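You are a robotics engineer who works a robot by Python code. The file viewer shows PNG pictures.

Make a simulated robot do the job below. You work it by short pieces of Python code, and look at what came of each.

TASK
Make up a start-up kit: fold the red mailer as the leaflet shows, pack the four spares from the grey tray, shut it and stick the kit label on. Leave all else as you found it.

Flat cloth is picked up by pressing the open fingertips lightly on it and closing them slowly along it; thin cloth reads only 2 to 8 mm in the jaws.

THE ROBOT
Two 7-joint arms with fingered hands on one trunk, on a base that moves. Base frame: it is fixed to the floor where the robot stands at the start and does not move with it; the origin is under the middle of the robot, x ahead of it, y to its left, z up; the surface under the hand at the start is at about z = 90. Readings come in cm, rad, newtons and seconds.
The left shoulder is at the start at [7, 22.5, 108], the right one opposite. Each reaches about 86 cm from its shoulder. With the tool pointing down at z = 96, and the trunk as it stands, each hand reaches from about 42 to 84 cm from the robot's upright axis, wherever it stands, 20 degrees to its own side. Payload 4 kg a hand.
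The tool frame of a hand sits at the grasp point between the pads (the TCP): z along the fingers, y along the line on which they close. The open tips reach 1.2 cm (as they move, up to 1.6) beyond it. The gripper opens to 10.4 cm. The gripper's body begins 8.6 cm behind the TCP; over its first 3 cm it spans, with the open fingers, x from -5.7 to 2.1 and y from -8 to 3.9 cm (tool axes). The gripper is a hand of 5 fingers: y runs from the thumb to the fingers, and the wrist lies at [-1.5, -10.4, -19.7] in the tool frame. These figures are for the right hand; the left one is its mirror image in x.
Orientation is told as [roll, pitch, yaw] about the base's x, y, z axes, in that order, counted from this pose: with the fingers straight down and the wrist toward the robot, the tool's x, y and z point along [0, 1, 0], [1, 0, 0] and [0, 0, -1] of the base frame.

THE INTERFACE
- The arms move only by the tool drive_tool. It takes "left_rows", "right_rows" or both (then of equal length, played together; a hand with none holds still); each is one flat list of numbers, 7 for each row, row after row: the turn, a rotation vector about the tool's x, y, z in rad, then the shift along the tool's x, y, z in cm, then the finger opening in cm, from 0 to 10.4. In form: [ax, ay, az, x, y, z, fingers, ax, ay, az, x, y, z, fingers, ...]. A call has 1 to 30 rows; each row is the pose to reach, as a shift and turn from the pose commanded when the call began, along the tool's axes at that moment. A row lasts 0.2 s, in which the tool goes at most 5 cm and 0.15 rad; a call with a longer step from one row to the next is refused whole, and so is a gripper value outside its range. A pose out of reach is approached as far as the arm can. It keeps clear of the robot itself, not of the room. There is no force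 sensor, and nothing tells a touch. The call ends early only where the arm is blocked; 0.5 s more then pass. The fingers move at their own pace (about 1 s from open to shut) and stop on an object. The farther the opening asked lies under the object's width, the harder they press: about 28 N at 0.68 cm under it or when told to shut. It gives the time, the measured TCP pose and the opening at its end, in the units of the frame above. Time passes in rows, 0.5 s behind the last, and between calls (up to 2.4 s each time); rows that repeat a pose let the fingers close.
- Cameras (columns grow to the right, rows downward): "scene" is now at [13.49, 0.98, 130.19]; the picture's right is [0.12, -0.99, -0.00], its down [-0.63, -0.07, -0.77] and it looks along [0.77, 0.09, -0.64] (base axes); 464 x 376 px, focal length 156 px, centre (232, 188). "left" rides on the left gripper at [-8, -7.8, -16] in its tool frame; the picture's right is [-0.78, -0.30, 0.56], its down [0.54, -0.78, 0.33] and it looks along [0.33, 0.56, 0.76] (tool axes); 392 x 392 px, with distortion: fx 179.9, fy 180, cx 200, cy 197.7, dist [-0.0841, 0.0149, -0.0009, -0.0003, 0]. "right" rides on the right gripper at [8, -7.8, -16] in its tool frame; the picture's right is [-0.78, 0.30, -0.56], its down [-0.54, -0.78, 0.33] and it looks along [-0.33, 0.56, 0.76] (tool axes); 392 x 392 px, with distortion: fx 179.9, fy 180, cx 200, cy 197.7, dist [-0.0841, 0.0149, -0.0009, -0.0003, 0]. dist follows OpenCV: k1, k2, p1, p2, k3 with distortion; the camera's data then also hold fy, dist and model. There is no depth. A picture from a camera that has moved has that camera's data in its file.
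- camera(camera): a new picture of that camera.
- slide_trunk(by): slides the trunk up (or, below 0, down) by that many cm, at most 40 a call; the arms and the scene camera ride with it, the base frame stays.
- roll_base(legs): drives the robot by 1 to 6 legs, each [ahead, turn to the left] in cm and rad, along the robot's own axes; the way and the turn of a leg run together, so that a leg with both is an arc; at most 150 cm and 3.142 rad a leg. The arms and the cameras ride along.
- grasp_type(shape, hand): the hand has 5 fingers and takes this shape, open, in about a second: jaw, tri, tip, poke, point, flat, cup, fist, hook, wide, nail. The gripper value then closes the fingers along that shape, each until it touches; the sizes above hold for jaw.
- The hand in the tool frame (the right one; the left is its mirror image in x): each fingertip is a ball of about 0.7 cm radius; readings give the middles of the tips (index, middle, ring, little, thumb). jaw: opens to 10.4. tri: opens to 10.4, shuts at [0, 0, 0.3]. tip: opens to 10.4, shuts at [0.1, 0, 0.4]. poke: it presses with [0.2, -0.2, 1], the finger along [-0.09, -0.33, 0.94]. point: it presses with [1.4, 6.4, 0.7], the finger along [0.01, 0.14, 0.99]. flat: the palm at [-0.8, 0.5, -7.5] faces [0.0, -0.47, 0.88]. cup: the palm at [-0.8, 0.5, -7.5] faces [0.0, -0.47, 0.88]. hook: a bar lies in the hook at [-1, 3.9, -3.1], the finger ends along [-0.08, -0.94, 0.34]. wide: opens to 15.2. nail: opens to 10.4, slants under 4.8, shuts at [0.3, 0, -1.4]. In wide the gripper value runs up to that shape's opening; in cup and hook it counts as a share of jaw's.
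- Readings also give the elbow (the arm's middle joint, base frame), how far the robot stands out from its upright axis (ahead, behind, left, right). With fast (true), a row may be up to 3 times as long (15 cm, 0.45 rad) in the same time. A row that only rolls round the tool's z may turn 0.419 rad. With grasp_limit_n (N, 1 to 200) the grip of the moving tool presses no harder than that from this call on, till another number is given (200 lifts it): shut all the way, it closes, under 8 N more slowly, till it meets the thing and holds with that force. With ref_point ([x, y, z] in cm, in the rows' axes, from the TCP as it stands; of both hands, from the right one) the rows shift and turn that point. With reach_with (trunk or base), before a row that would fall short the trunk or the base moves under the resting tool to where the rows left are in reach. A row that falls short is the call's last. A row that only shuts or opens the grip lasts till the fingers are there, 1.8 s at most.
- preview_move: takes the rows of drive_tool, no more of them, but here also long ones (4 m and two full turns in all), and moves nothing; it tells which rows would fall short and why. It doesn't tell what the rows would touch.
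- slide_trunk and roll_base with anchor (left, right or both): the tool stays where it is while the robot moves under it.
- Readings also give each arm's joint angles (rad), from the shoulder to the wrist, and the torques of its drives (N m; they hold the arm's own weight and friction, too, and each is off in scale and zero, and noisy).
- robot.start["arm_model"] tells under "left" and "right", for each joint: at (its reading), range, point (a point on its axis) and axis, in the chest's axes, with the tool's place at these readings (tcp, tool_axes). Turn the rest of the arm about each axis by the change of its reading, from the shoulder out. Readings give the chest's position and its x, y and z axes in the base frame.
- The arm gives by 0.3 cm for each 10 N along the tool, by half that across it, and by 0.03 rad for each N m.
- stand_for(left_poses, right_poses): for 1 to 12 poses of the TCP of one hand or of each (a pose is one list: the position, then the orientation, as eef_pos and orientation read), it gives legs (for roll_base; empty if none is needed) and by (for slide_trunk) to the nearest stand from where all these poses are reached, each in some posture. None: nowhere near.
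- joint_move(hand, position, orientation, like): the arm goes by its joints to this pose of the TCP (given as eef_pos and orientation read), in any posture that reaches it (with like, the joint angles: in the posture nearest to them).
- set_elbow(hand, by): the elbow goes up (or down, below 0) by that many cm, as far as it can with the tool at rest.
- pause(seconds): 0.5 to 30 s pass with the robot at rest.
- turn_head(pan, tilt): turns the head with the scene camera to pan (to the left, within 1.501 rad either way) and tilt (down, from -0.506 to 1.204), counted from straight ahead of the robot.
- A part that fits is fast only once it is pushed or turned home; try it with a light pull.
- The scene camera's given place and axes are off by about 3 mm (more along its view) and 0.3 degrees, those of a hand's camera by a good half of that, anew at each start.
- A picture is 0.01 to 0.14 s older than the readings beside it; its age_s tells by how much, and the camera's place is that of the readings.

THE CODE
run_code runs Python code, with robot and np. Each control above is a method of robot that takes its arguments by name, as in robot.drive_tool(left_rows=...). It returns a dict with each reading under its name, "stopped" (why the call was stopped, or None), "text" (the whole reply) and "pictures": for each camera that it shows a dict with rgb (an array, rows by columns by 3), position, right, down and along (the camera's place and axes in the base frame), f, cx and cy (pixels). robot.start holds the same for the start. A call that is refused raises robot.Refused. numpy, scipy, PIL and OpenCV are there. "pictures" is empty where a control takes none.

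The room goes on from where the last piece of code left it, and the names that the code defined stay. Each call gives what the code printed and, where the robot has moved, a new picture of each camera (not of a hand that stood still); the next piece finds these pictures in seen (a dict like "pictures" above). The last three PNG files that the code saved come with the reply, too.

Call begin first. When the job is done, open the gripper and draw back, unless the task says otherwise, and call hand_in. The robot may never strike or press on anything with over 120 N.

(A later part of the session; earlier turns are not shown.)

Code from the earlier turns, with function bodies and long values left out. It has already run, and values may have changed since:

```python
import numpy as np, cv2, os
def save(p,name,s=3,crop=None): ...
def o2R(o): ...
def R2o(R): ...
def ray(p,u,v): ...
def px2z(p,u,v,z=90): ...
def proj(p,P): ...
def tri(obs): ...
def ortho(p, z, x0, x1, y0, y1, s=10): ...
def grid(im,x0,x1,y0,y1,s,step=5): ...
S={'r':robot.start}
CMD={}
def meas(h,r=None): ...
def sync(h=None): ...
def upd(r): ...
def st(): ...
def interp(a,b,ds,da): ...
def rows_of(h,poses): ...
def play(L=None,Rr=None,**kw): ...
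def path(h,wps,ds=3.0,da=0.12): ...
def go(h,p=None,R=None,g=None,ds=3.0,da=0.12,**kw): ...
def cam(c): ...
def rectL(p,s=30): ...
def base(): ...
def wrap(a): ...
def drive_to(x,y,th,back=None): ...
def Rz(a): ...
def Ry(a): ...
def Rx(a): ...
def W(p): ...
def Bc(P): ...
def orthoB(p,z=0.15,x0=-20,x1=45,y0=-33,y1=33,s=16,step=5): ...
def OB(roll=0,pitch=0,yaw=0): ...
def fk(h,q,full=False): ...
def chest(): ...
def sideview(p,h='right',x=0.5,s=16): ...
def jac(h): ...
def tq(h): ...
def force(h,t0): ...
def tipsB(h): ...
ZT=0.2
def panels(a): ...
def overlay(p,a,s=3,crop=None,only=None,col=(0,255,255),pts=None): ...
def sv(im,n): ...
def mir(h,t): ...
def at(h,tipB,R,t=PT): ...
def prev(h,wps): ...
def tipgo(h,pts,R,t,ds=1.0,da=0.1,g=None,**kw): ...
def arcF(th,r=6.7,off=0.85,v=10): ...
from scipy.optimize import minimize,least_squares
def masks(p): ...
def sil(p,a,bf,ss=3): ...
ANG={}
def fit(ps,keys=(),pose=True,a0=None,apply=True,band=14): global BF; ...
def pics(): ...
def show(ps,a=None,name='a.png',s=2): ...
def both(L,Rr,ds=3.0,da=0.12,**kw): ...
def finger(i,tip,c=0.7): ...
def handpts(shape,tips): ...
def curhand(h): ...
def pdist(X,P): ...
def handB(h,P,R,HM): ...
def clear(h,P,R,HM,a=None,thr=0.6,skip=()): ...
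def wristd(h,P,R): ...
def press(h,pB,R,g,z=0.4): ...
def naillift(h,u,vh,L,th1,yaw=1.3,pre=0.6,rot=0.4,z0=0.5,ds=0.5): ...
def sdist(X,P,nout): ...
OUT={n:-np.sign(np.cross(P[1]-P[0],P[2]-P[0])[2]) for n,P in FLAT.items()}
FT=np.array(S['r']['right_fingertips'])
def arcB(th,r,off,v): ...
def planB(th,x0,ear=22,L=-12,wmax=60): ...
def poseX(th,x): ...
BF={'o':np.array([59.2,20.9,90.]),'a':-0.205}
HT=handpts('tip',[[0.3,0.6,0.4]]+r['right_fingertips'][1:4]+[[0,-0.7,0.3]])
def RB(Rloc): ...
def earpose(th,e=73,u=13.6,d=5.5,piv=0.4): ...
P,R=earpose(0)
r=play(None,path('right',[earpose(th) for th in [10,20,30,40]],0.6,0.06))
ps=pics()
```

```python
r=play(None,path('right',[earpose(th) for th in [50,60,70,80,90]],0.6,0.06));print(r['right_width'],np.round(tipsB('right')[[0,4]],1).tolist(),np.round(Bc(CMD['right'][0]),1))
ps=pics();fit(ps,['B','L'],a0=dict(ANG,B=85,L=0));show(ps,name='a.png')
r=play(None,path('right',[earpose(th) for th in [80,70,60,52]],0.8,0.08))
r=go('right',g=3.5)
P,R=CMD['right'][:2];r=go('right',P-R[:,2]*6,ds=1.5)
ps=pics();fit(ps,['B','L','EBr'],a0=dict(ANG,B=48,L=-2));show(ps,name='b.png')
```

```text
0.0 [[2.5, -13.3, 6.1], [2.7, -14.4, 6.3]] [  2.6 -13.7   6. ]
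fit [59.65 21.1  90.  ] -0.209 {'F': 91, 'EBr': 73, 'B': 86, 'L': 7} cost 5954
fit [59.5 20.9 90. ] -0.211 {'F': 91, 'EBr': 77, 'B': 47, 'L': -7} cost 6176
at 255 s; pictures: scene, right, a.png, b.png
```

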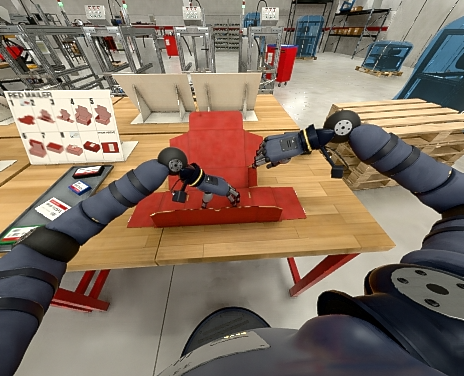

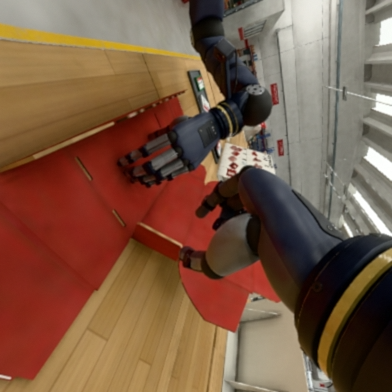

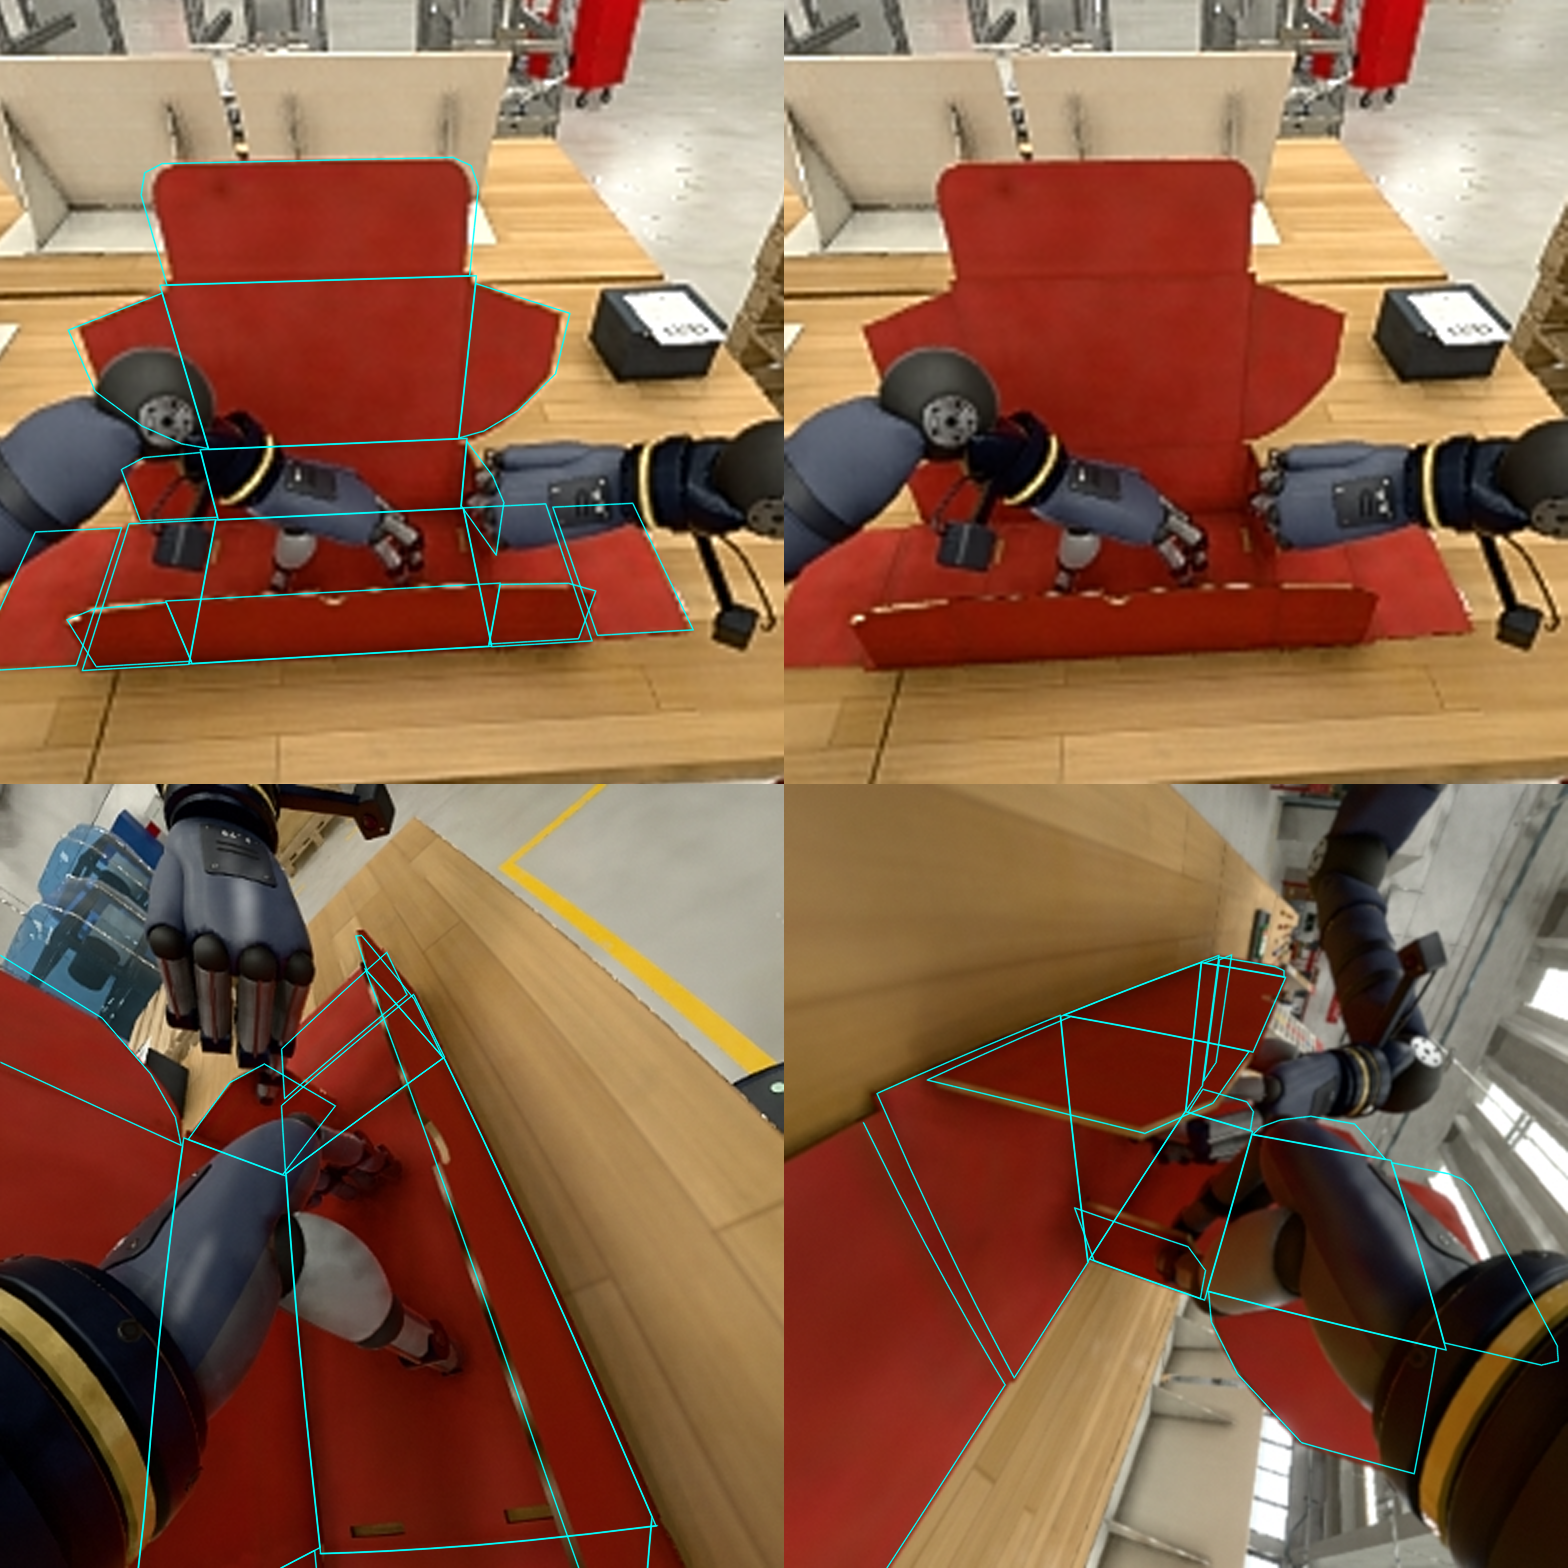

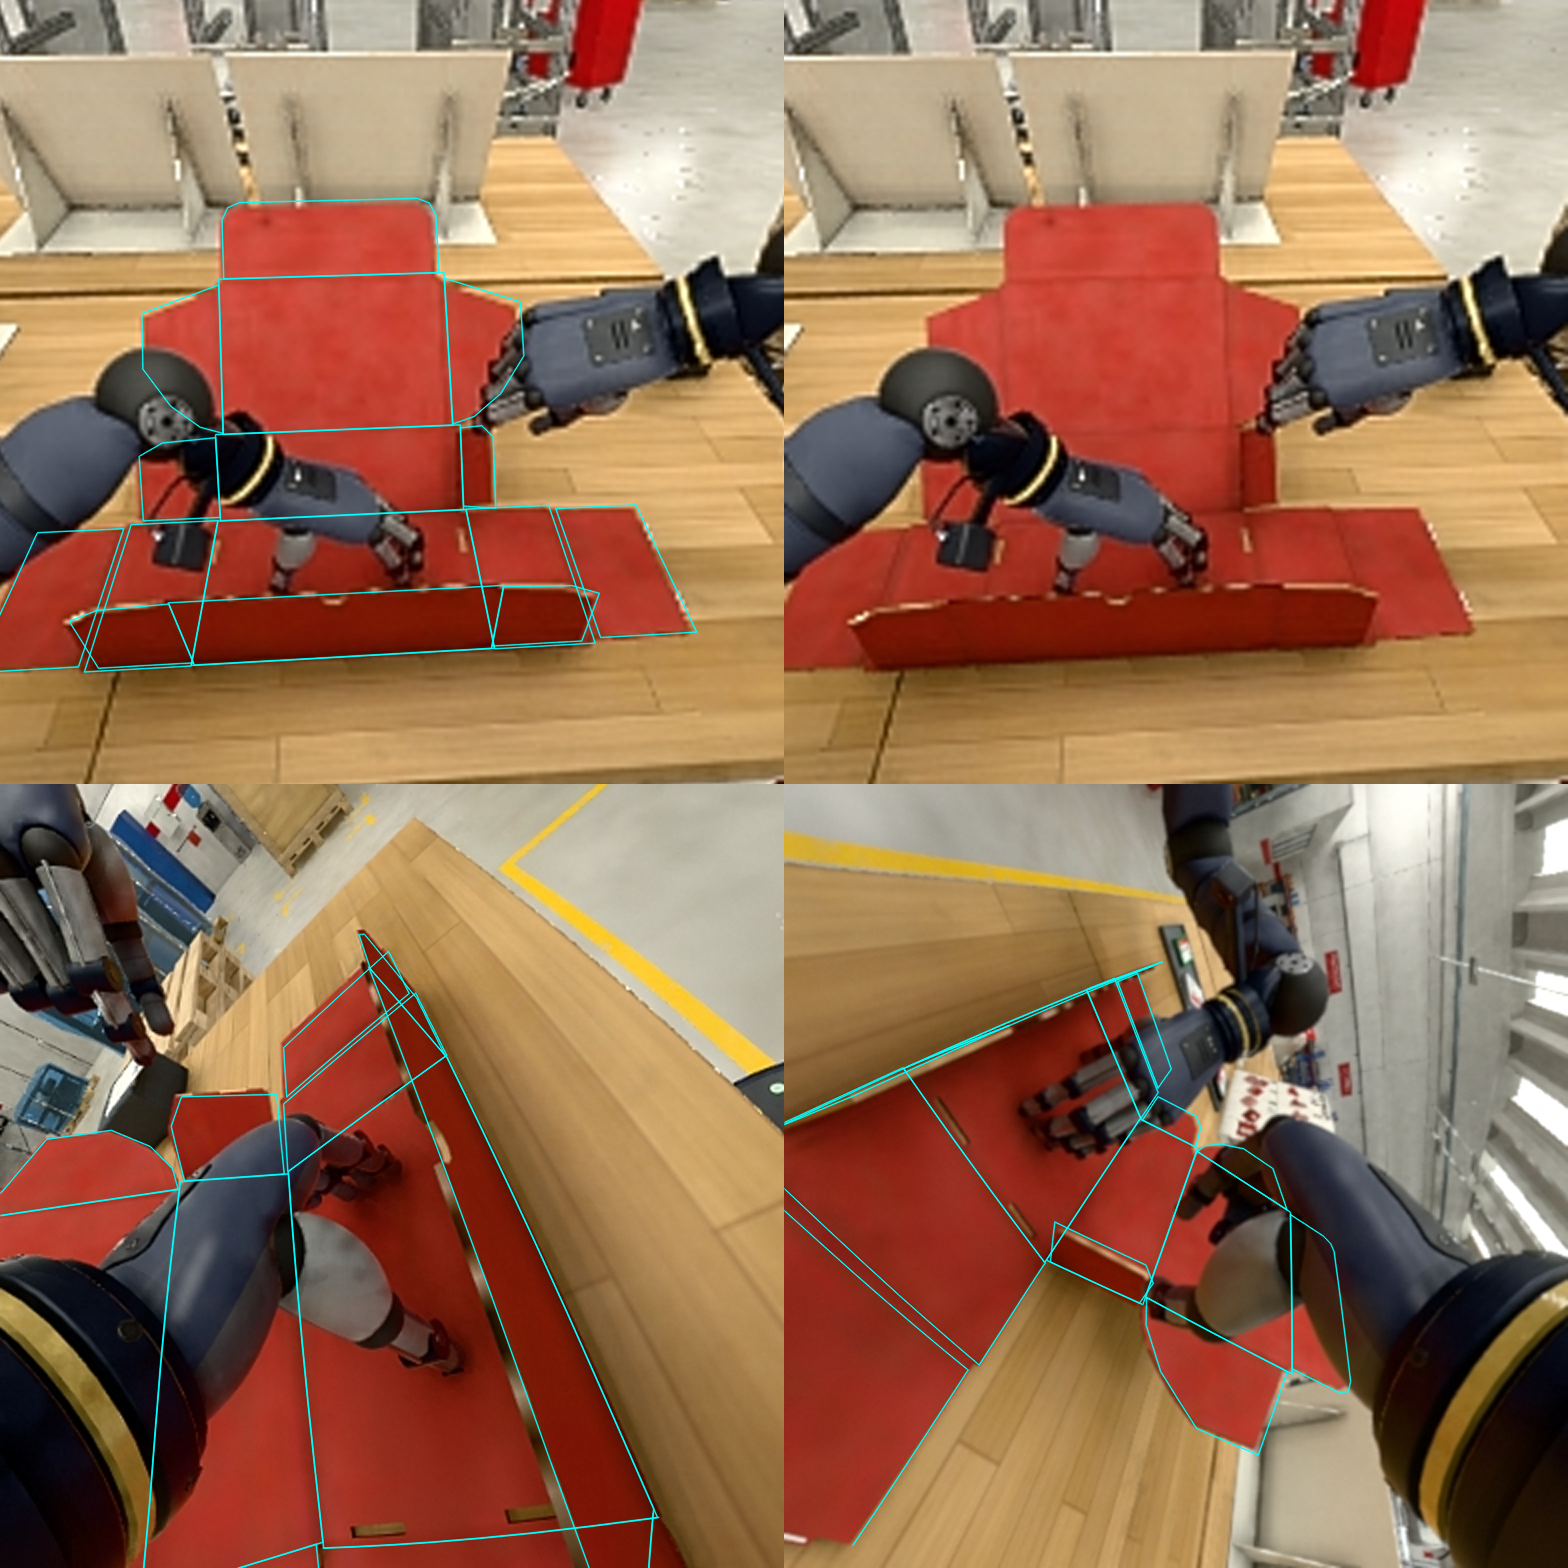

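```python
r=go('right',CMD['right'][0]+[0,0,3]);r=upd(robot.grasp_type(shape='poke',hand='right'));r=go('right',g=0);print(r['right_fingertips'])
HP=curhand('right');PK=np.array(r['right_fingertips'][0]);ANG.update(B=45,L=-4,EBr=73)
def earpt(th,e,off,rr=4.5,d=5.8,s=-1):
    er=np.radians(e)
    p=np.array([rr,s*(12.05+d*np.cos(er)+off*np.sin(er)),d*np.sin(er)-off*np.cos(er)]);return Ry(-np.radians(th))@p+[8.05,0,ZT]
R=RB(Ry(-0.6))@OB(0,-0.1,1.4)
for e in [85,73,50,25,0]:
    P=at('right',earpt(45,e,-0.8),R,PK);print(e,np.round(earpt(45,e,-0.8),1),wristd('right',P,R),clear('right',P,R,HP,dict(ANG,EBr=min(e,73)),thr=1.2))
r=tipgo('right',[earpt(45,85,-0.8,d=10)],R,PK,ds=2)
r=tipgo('right',[earpt(45,e,-0.8) for e in [85,73,60,45,30,15,5,-2]],R,PK,ds=0.8)
ps=pics();fit(ps,['B','L','EBr'],a0=dict(ANG,EBr=0));show(ps,name='a.png')
r=tipgo('right',[earpt(45,20,-0.8),earpt(45,40,-1.5),earpt(45,60,-2,d=10)],R,PK,ds=1.5)
ps=pics();fit(ps,['B','L','EBr'],a0=dict(ANG,EBr=25));show(ps,name='b.png')
```

```text
[[0.16, 0.01, 0.39], [-0.87, -0.42, -4.65], [-2.55, -0.7, -5.52], [-3.75, -0.84, -6.18], [0.57, -0.27, -4.11]]
85 [  7.1 -11.8   7.5] 32.2 EBr/thD:1.2 EBr/thM:1.2
73 [  7.1 -13.    7.5] 32.4 EBr/idxD:0 EBr/thD:0.9 EBr/thM:0.9 EBr/idxM:1.2
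50 [  7.7 -15.2   6.9] 33.2 EBr/idxD:0
25 [  9.  -17.    5.6] 34.8 EBr/idxD:0
0 [ 10.7 -17.8   3.9] 36.7 EBr/idxD:0
fit [59.75 20.85 90.  ] -0.211 {'F': 91, 'EBr': 2, 'B': 46, 'L': -12} cost 6414
fit [59.4  21.05 90.  ] -0.215 {'F': 91, 'EBr': 16, 'B': 45, 'L': -11} cost 6415
at 265 s; pictures: scene, right, a.png, b.png
```

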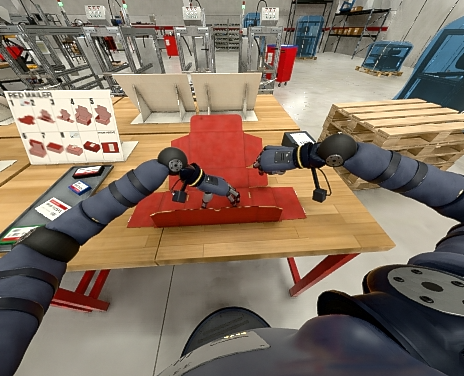

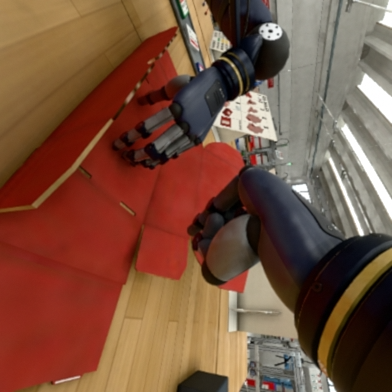

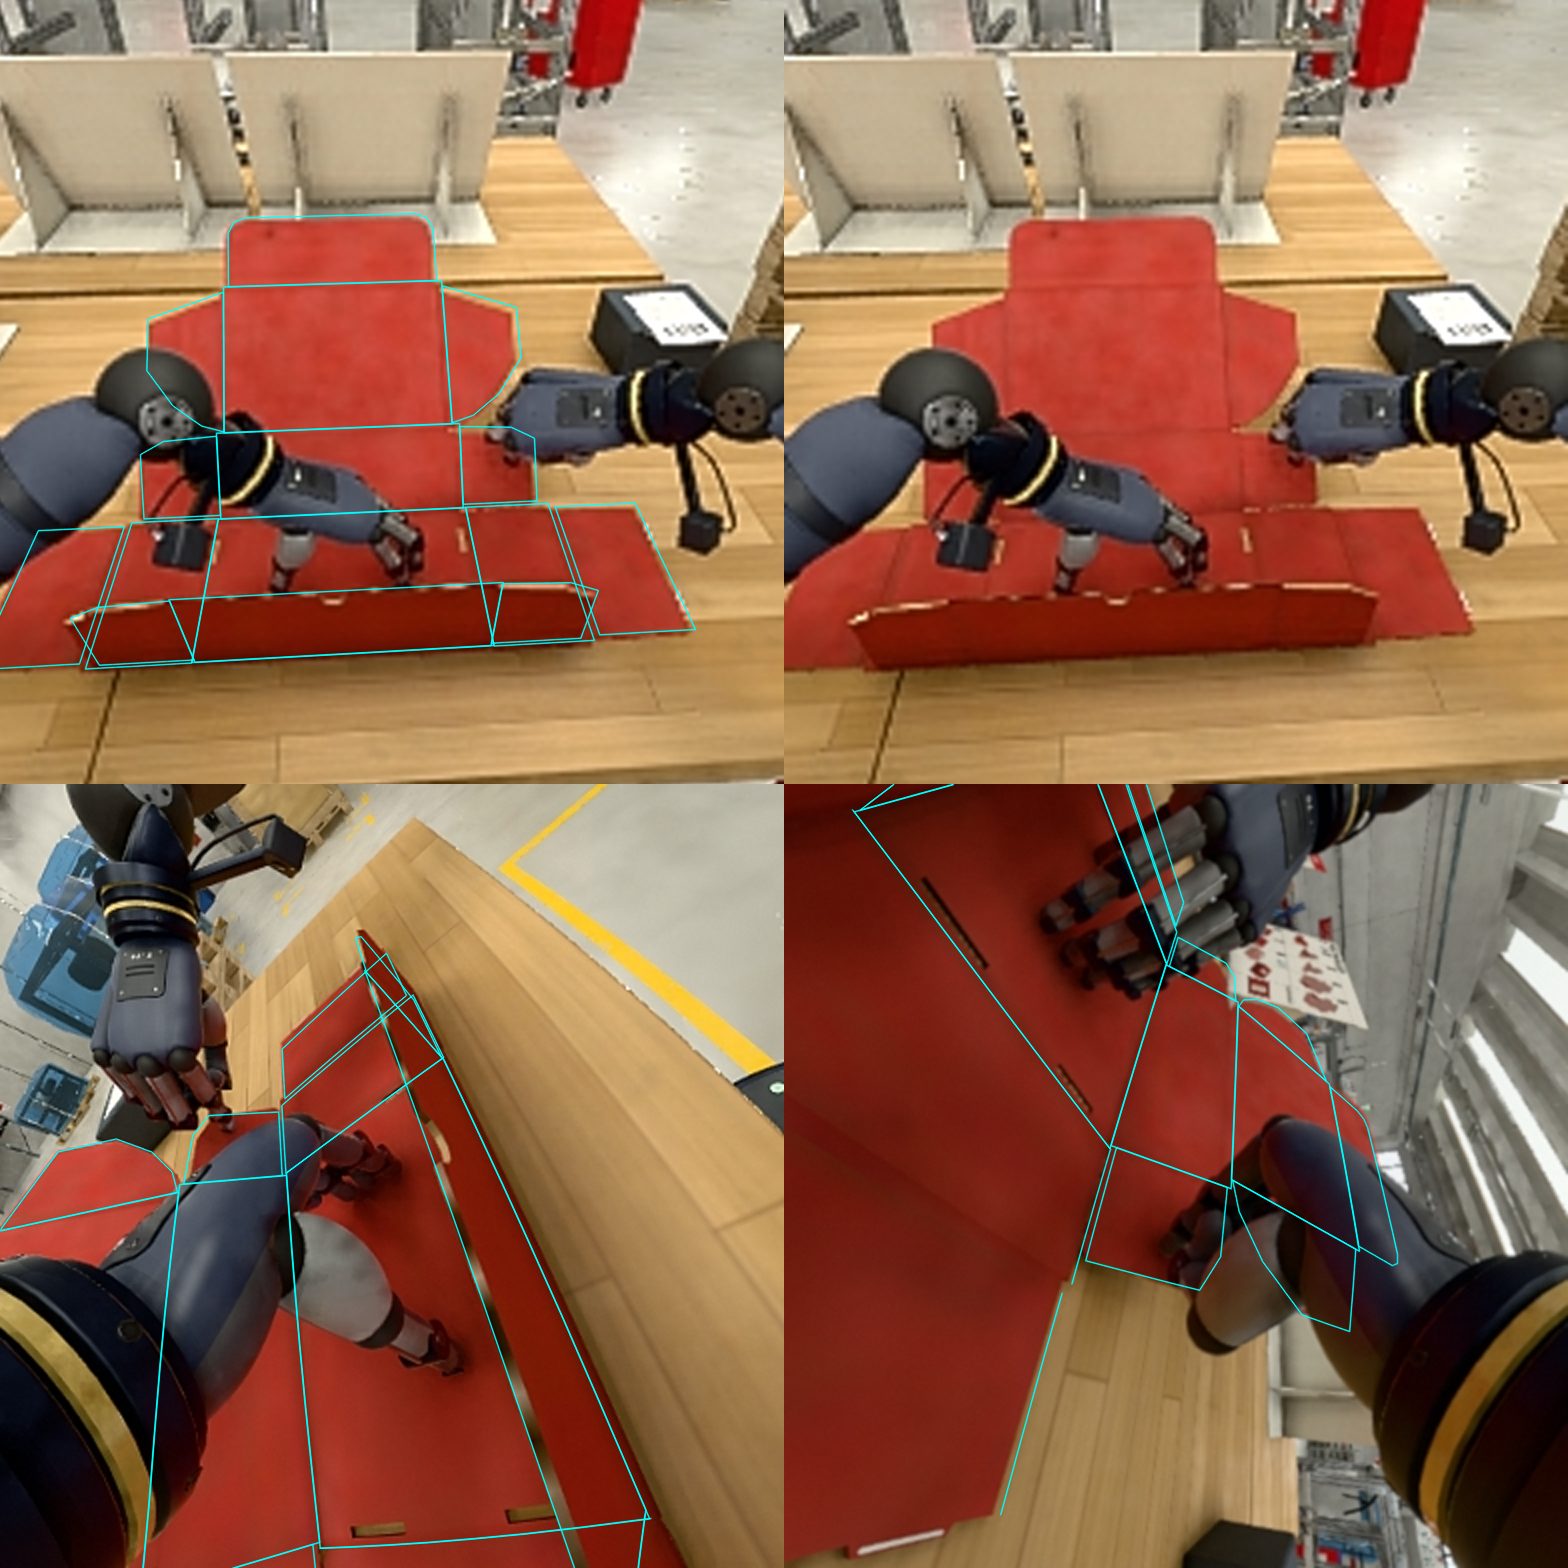

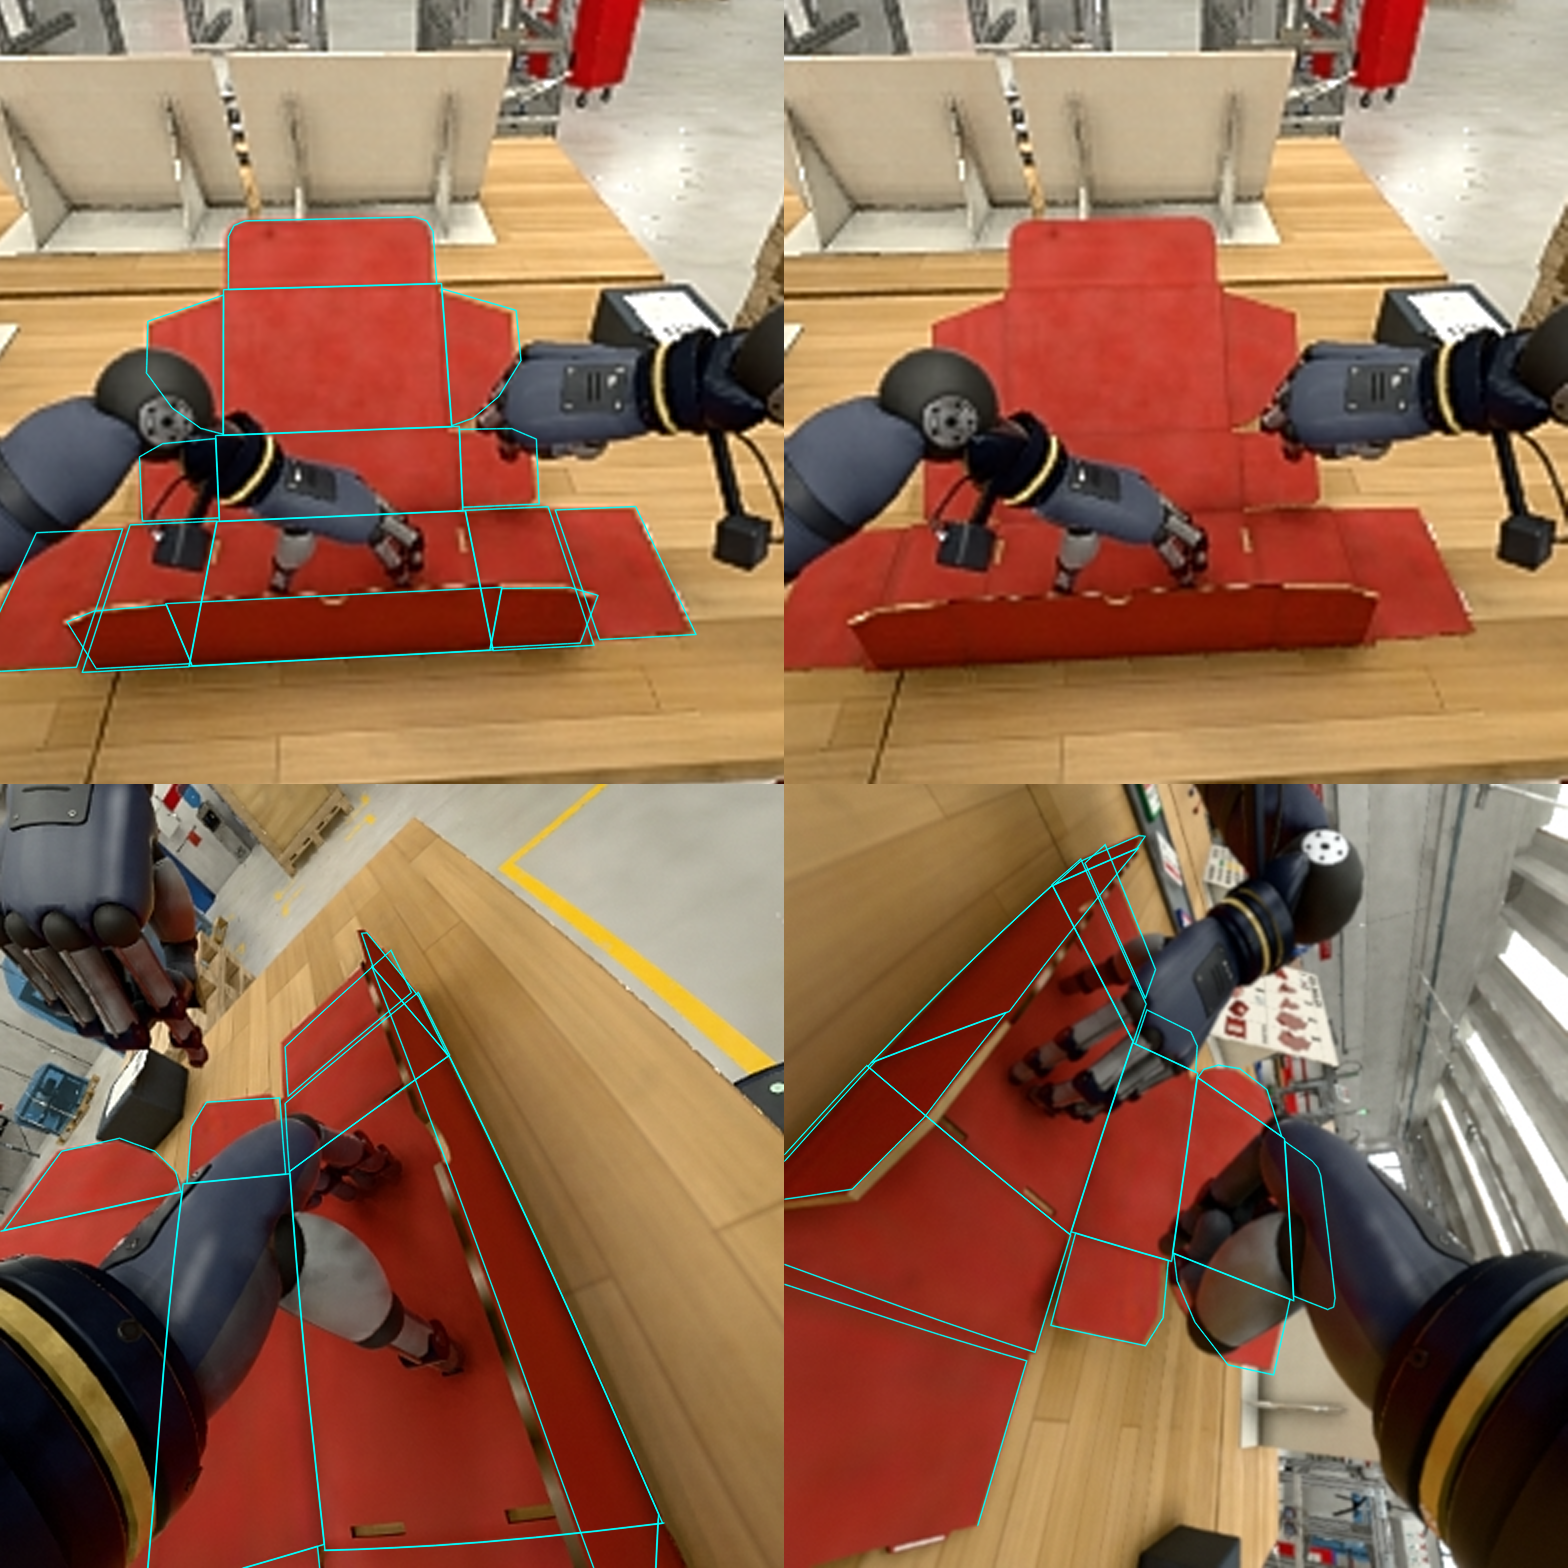

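```python
ANG.update(B=40,L=-4,EBr=16)
r=go('right',W([8,-28,14]),OB(0,-0.3,1.4));r=upd(robot.grasp_type(shape='point',hand='right'));r=go('right',g=10.4);print(r['right_fingertips'])
HPT=curhand('right');PT=np.array(r['right_fingertips'][0])
c,Rc=chest();SH=c+Rc@np.array([7,-22.5,0])
def planB2(th,x0,ear,L,wmax=58):
    a=dict(ANG,B=th,L=L,EBr=ear);Pn=panels(a)
    def pose(x):
        R=OB(x[0],x[1],x[2]);return W(arcB(th,x[3],0.8,x[4]))-R@PT,R
    def cost(x):
        P,R=pose(x);X=handB('right',P,R,HPT);c=0
        dB=sdist(X,Pn['B'],OUT['B'])-HPT[2]-0.08;c+=30*min(0,dB.min()+0.02)**2
        for n,m in (('EBr',0.3),('L',0.5),('Wr',0.6)): c+=30*max(0,m-(sdist(X,Pn[n],OUT[n])-HPT[2]-0.08).min())**2
        c+=30*max(0,0.8-(X[:,2]-HPT[2]).min())**2
        c+=max(0,np.linalg.norm(P+R@np.array([-1.5,-10.4,-19.7])-SH)-wmax)**2
        c+=2*np.sum((x[:3]-x0[:3])**2)+1*(x[3]-6.8)**2+0.1*(x[4]+7)**2+5*max(0,-10.5-x[4])**2
        return c
    o=minimize(cost,x0,method='Powell',options=dict(xtol=1e-2,ftol=1e-3));P,R=pose(o.x)
    print(th,np.round(o.x,2),round(o.fun,2),wristd('right',P,R),clear('right',P,R,HPT,a));return o.x
x=np.array([-0.2,-0.8,1.6,6.8,-9]);XB={}
for th,ear,L in [(40,16,-4),(55,16,-3),(70,16,-2),(85,16,0),(100,2,0),(115,2,-5),(128,2,-15),(140,2,-25)]:
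    x=planB2(th,x,ear,L);XB[th]=x
HTo=handpts('tip',[[0.3,5.2,0.3],[-0.94,-0.37,-4.75],[-2.57,-0.67,-5.5],[-3.61,-0.79,-6.2],[0,-5.2,0.3]])
for roll in [0.2,0.35,0.5]:
  for u in [-4,-3,-2,-1]:
    R=RB(Ry(-roll))@OB(0,0,-1.57);P=W([u,-2,1.2])
    print(roll,u,wristd('left',P,R),clear('left',P,R,HTo,dict(ANG,B=136,L=-20),thr=0.8,skip=['base','table']))
```

```text
[[1.27, 6.04, 0.17], [-0.88, -0.82, -5.71], [-2.46, -0.85, -6.38], [-3.72, -1.0, -6.68], [1.86, 3.09, -2.62]]
40 [ -0.18  -0.85   1.58   7.59 -12.3 ] 52.39 55.0 EBr/idxD:-0.6 EBr/idxM:-0.6 B/idxD:-0.1 Wr/idxD:0.1 Wr/idxM:0.1 EBr/idxP:0.3 B/idxM:0.5
55 [  0.29  -0.81   1.45   6.21 -12.3 ] 29.53 58.1 EBr/idxD:-0.2 EBr/idxM:-0.2 B/idxD:0.1 Wr/idxP:0.3 Wr/idxM:0.3 B/idxM:0.5 EBr/idxP:0.5
70 [ 0.63 -0.74  1.31  6.34 -8.64] 0.86 58.2 B/idxD:0 B/idxM:0.3 EBr/thD:0.3 B/thD:0.4 L/idxD:0.5 L/idxM:0.5 EBr/thM:0.5
85 [ 0.63 -0.73  1.31  6.8  -6.96] 0.0 56.4 B/idxD:0 B/thD:0.1 B/thM:0.2 EBr/thD:0.3 EBr/thM:0.3
100 [ 0.63 -0.73  1.31  6.8  -7.  ] 0.0 54.7 B/idxD:0 B/thD:0.1 B/thM:0.2 EBr/thD:0.3 EBr/thM:0.3
115 [ 0.63 -0.73  1.31  6.8  -7.  ] 0.0 53.1 B/idxD:0 B/thD:0.1 B/thM:0.2 EBr/thD:0.3 EBr/thM:0.3 EBr/thP:0.5
128 [ 0.63 -0.72  1.33  6.8  -7.  ] 0.0 52.4 B/idxD:0 B/thD:0.2 B/thM:0.3 EBr/midM:0.3 EBr/midD:0.3 EBr/thM:0.4 EBr/thD:0.4
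140 [ 0.61 -0.63  1.41  6.8  -7.03] 0.03 52.2 B/idxD:0 EBr/midM:0.3 EBr/midD:0.3
0.2 -4 42.0 T/wrist:-3.5 L/wrist:-3.1 Wl/wrist:-1 L/palm:-0.4 L/litP:-0 F/palm:0.2 F/idxP:0.4
0.2 -3 42.9 T/wrist:-4.4 L/wrist:-4.1 Wl/wrist:-1.4 L/palm:-1.3 L/litP:-0.9 L/litM:0.6 L/litD:0.8
0.2 -2 43.9 L/wrist:-4.2 T/wrist:-3.9 Wl/wrist:-1.5 L/palm:-1.2 L/litP:-1 L/litM:-0.3 L/ringP:-0.1
0.2 -1 44.8 L/wrist:-3.6 T/wrist:-3 L/palm:-1.3 Wl/wrist:-1.2 L/ringP:-1 L/litM:-0.9 L/litD:-0.9
0.35 -4 39.2 F/palm:-1 F/idxP:-0.8 F/thP:-0.7 T/wrist:-0.6 L/wrist:-0.3
0.35 -3 40.2 T/wrist:-1.5 L/wrist:-1.2 F/palm:0 L/palm:-0 F/thP:0.2 F/idxP:0.2 L/litP:0.2
0.35 -2 41.1 T/wrist:-2.4 L/wrist:-2.2 L/palm:-0.9 L/litP:-0.7 Wl/wrist:-0.6 L/litM:0.2 L/litD:0.6
0.35 -1 42.1 T/wrist:-3.3 L/wrist:-3.2 L/palm:-1.5 Wl/wrist:-1.2 L/litP:-1 L/litM:-0.7 L/litD:-0.3
0.5 -4 36.7 F/thP:-1.5 F/idxP:-1 F/palm:-0.6 F/midP:-0.1 F/thM:0.2 F/idxM:0.6
0.5 -3 37.6 F/palm:-1.2 F/thP:-1.1 F/idxP:-0.8
0.5 -2 38.6 F/thP:-0.3 F/palm:-0.3 F/idxP:0.2 L/palm:0.3 L/litP:0.5 T/wrist:0.5 L/wrist:0.6
0.5 -1 39.5 L/palm:-0.6 L/litP:-0.4 T/wrist:-0.4 L/wrist:-0.3 L/litM:-0 L/litD:0.4 F/thP:0.6
at 269 s; pictures: scene, right
```

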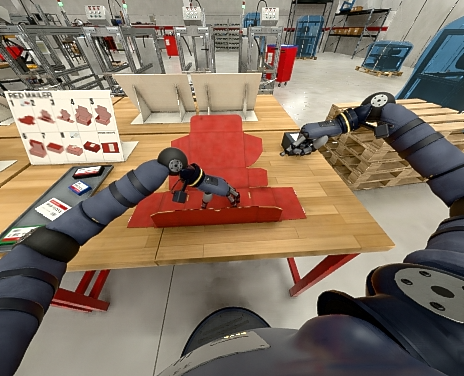

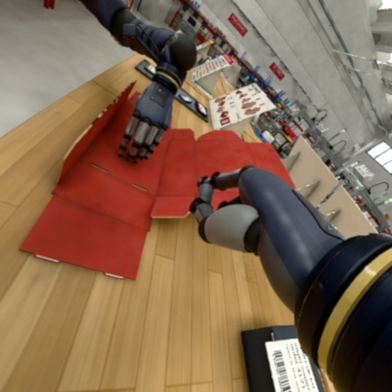

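```python
r=upd(robot.grasp_type(shape='flat',hand='right'));r=go('right',g=10.4);FT=np.array(r['right_fingertips']);HF=curhand('right')
def planB(th,x0,ear=22,L=-12,wmax=59):
    a=dict(ANG,B=th,L=L,EBr=ear);Pn=panels(a)
    def cost(x):
        P,R=poseX(th,x);X=handB('right',P,R,HF);c=0
        dB=sdist(X,Pn['B'],OUT['B'])-HF[2]-0.08;c+=30*dB.min()**2
        for n,m in (('EBr',0.2),('L',0.5),('Wr',0.5)): c+=30*max(0,m-(sdist(X,Pn[n],OUT[n])-HF[2]-0.08).min())**2
        c+=30*max(0,0.5-(X[:,2]-HF[2]).min())**2
        c+=max(0,np.linalg.norm(P+R@np.array([-1.5,-10.4,-19.7])-SH)-wmax)**2
        c+=2*np.sum((x[:3]-x0[:3])**2)+0.3*(x[3]-7.5)**2+0.3*(x[4]+8)**2+5*max(0,x[3]-8)**2+5*max(0,-9.5-x[4])**2
        return c
    o=minimize(cost,x0,method='Powell',options=dict(xtol=1e-2,ftol=1e-4));P,R=poseX(th,o.x)
    print(th,np.round(o.x,2),round(o.fun,2),wristd('right',P,R),clear('right',P,R,HF,a));return o.x
x=np.array([0,-0.55,1.55,7.3,-9,3]);XF={}
for th,ear in [(40,18),(52,18),(65,18),(78,18),(90,16),(102,5)]:
    x=planB(th,x,ear,-3);XF[th]=x
prev('right',[poseX(th,XF[th]) for th in XF])
```

```text
40 [-0.07 -0.54  1.73  7.41 -9.43  3.11] 1.3 59.1 B/idxD:0.1 B/idxM:0.1 EBr/idxD:0.1 EBr/idxM:0.1 EBr/idxP:0.2 table/wrist:0.5
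52 [-0.06 -0.6   1.73  7.5  -8.56  3.23] 0.65 58.4 B/idxM:0.1 EBr/idxM:0.1 B/idxD:0.2 EBr/idxP:0.3 EBr/idxD:0.4 EBr/thD:0.4 Wr/idxP:0.5
65 [ 0.   -0.69  1.74  7.51 -9.13  2.94] 1.01 59.0 B/idxD:0.1 B/idxM:0.1 EBr/idxD:0.1 EBr/thD:0.1 EBr/idxM:0.1 table/wrist:0.4
78 [ 0.01 -0.58  1.87  7.   -9.1   2.63] 0.75 59.2 B/idxD:0 B/idxM:0.1 EBr/idxD:0.1 EBr/thD:0.1 EBr/idxM:0.1 Wr/idxD:0.5 Wr/idxM:0.5
90 [ 0.03 -0.51  1.95  6.98 -8.21  2.48] 0.17 59.1 B/idxD:0 EBr/thD:0.2 B/idxM:0.5 L/idxD:0.5 L/idxM:0.5 Wr/idxD:0.5 Wr/idxM:0.5
102 [ 0.09 -0.42  2.02  6.87 -8.03  2.17] 0.17 59.1 B/idxD:0 EBr/thD:0.2 L/idxD:0.5
every row is in reach
right fingertips at the last pose, as now bent (base frame): [[64.4, 9.8, 97.7], [66.3, 11.4, 97.3], [68.6, 11.1, 97.2], [71.4, 9.2, 97.0], [63.0, 4.6, 98.3]]
at 271 s; pictures: scene
```

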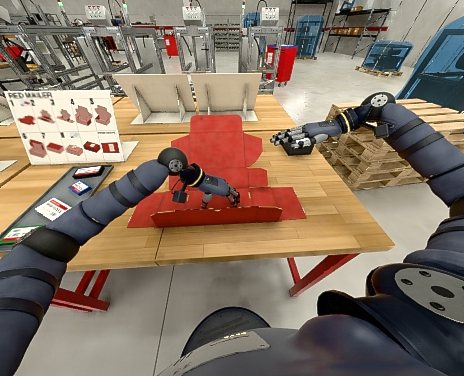

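```python
for th in XF: XF[th][1]=max(XF[th][1],-0.6)+0.02
P,R=poseX(38,XF[40]);vv=Rz(BF['a'])[:,1]
r=go('right',P-vv*13+[0,0,8],R);r=go('right',P-vv*13,R,ds=1.5);tR=tq('right');print(np.round(tipsB('right'),1).tolist(),S['r']['right_elbow'])
r=go('right',P,R,ds=1);print(np.round(force('right',tR)@Rz(BF['a']),1),np.round(tipsB('right'),1).tolist())
r=play(None,path('right',[poseX(th,XF[th]) for th in (52,65)],0.6,0.05));print(np.round(force('right',tR)@Rz(BF['a']),1),np.round(tipsB('right'),1).tolist())
ps=pics();fit(ps,['B','L'],a0=dict(ANG,B=62,L=-2));show(ps,name='b.png');st()
```

```text
[[13.8, -23.8, 2.0], [15.9, -22.3, 2.3], [18.3, -23.1, 2.4], [20.8, -25.3, 2.3], [11.6, -28.7, 1.9]] [41.3, -16.81, 102.54]
[-1.7 -0.9 -1.2] [[13.7, -10.8, 2.1], [15.7, -9.3, 2.4], [18.2, -10.0, 2.4], [20.6, -12.1, 2.6], [11.5, -15.6, 2.0]]
[-1.4 -1.9 -2.7] [[12.1, -10.5, 5.5], [14.0, -9.0, 5.7], [16.4, -9.6, 5.5], [19.0, -11.6, 5.4], [9.8, -15.4, 5.3]]
fit [59.4  21.25 90.  ] -0.221 {'F': 91, 'EBr': 16, 'B': 61, 'L': 1} cost 6380
left [57.35, 20.78, 91.22] [0.011, -0.019, -1.71] w 9.38 jaw q [1.204, 0.278, -1.183, 1.653, 1.524, -1.267, -0.482] el [48.54, 58.81, 102.09]
right [69.73, 1.48, 88.24] [0.001, -0.574, 1.525] w 9.59 flat q [0.904, 0.817, -0.724, 1.0, 2.251, -1.524, -1.534] el [39.64, -16.68, 99.83]
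t 278.6 base [12.13, 28.0, 0.024] chest [11.64, 28.17, 113.18]
at 279 s; pictures: scene, right, b.png
```

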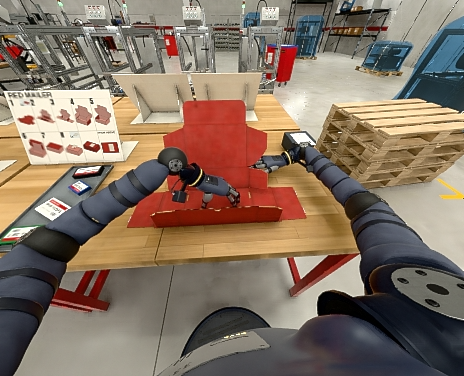

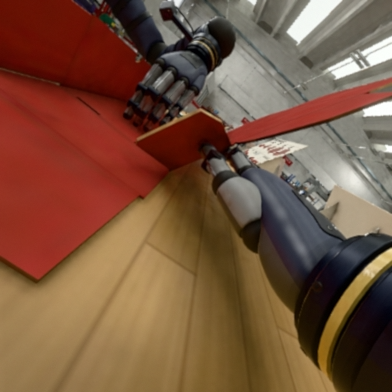

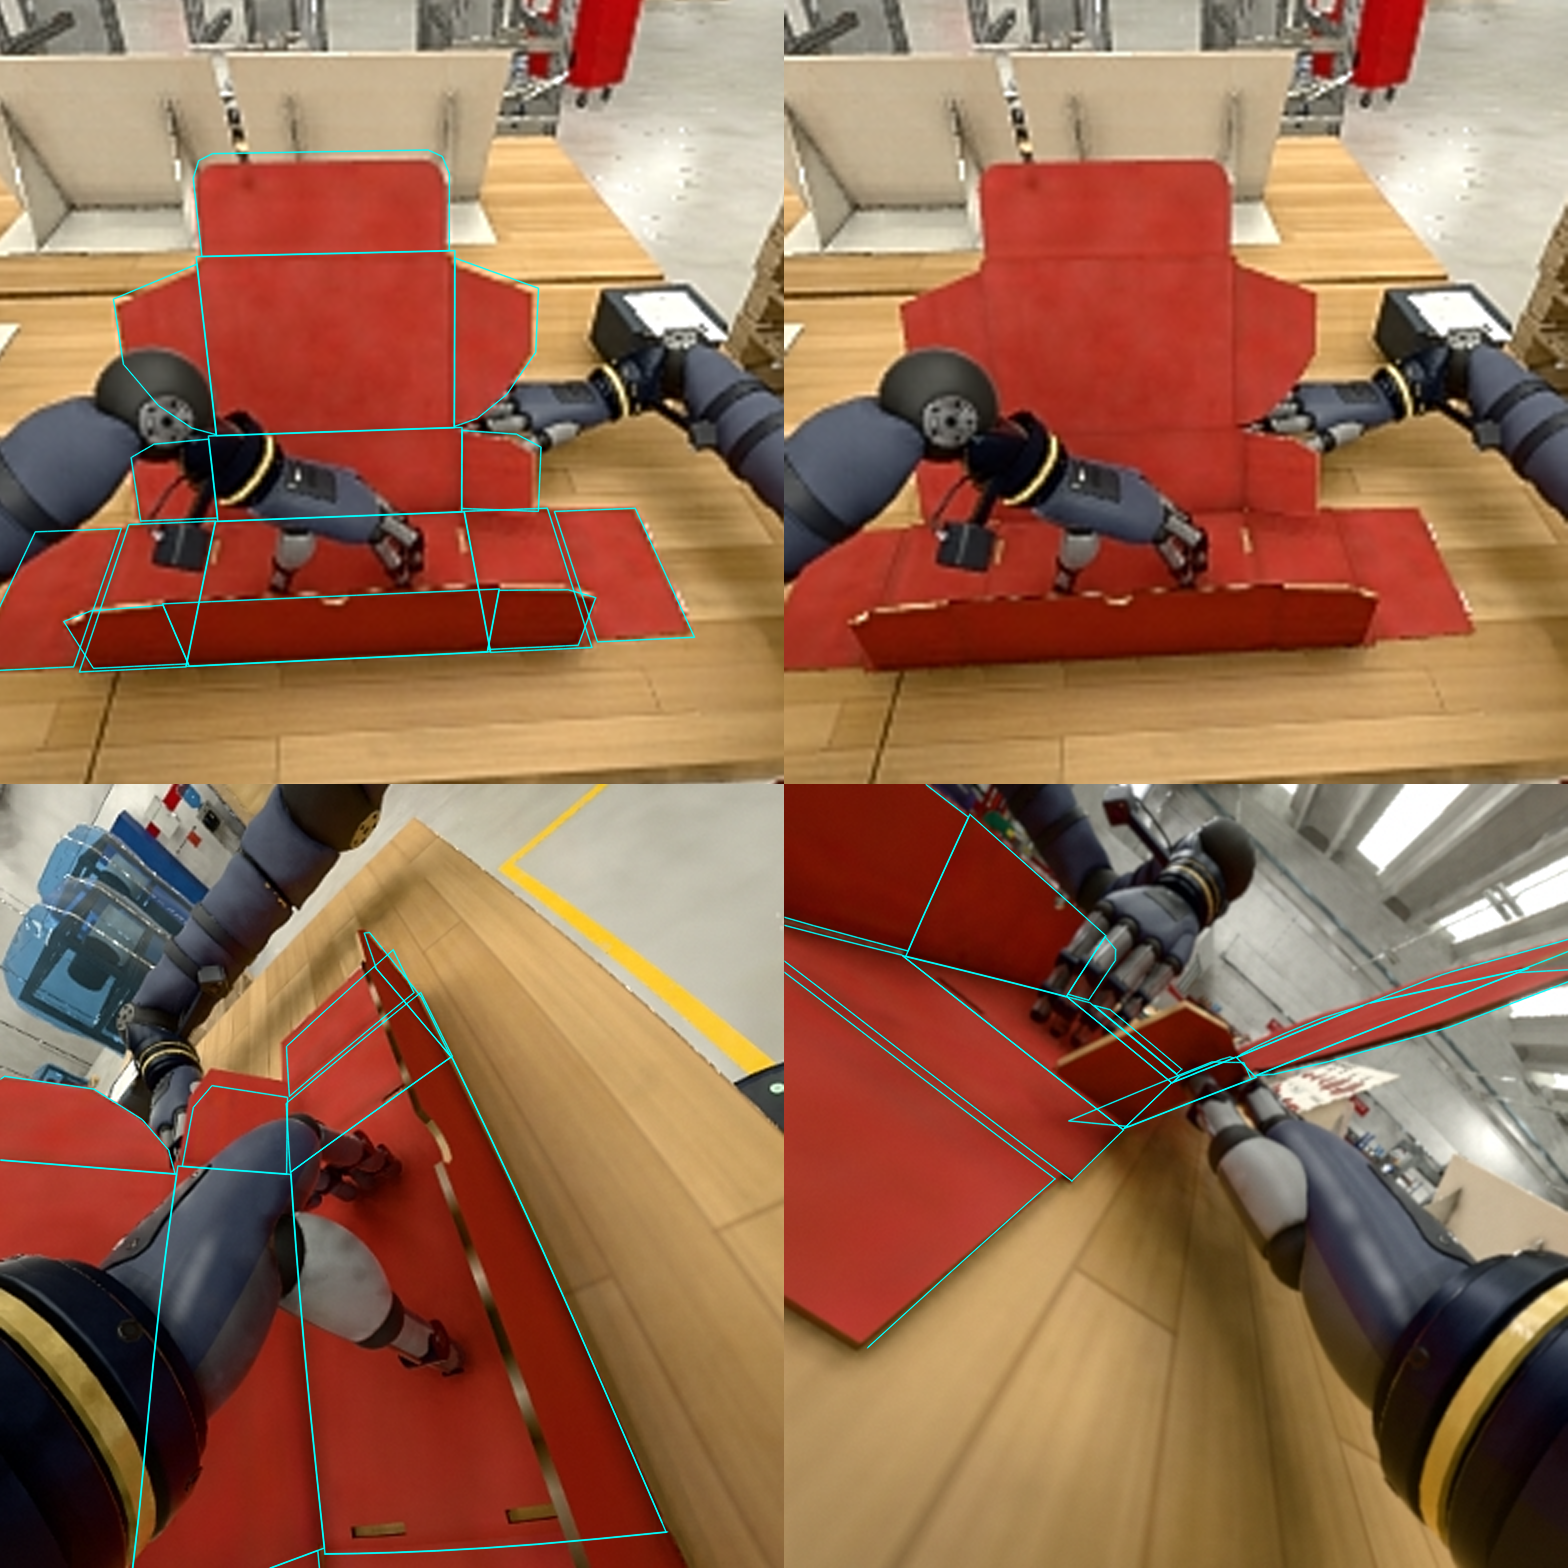

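```python
ims=[overlay(ps[2],dict(ANG,EBr=e),4,(100,70,280,220),only=['EBr','B']) for e in (30,40,50)]
ims2=[overlay(ps[1],dict(ANG,EBr=e),6,(50,110,170,210),only=['EBr','B']) for e in (30,40,50)]
sv(np.vstack([np.hstack(ims),np.hstack(ims2)])[:,:2000],'a.png')
sv(cv2.resize(np.vstack([np.hstack(ims),np.hstack(ims2)]),None,fx=0.8,fy=0.8),'a.png')
```

```text
at 279 s; pictures: a.png
```

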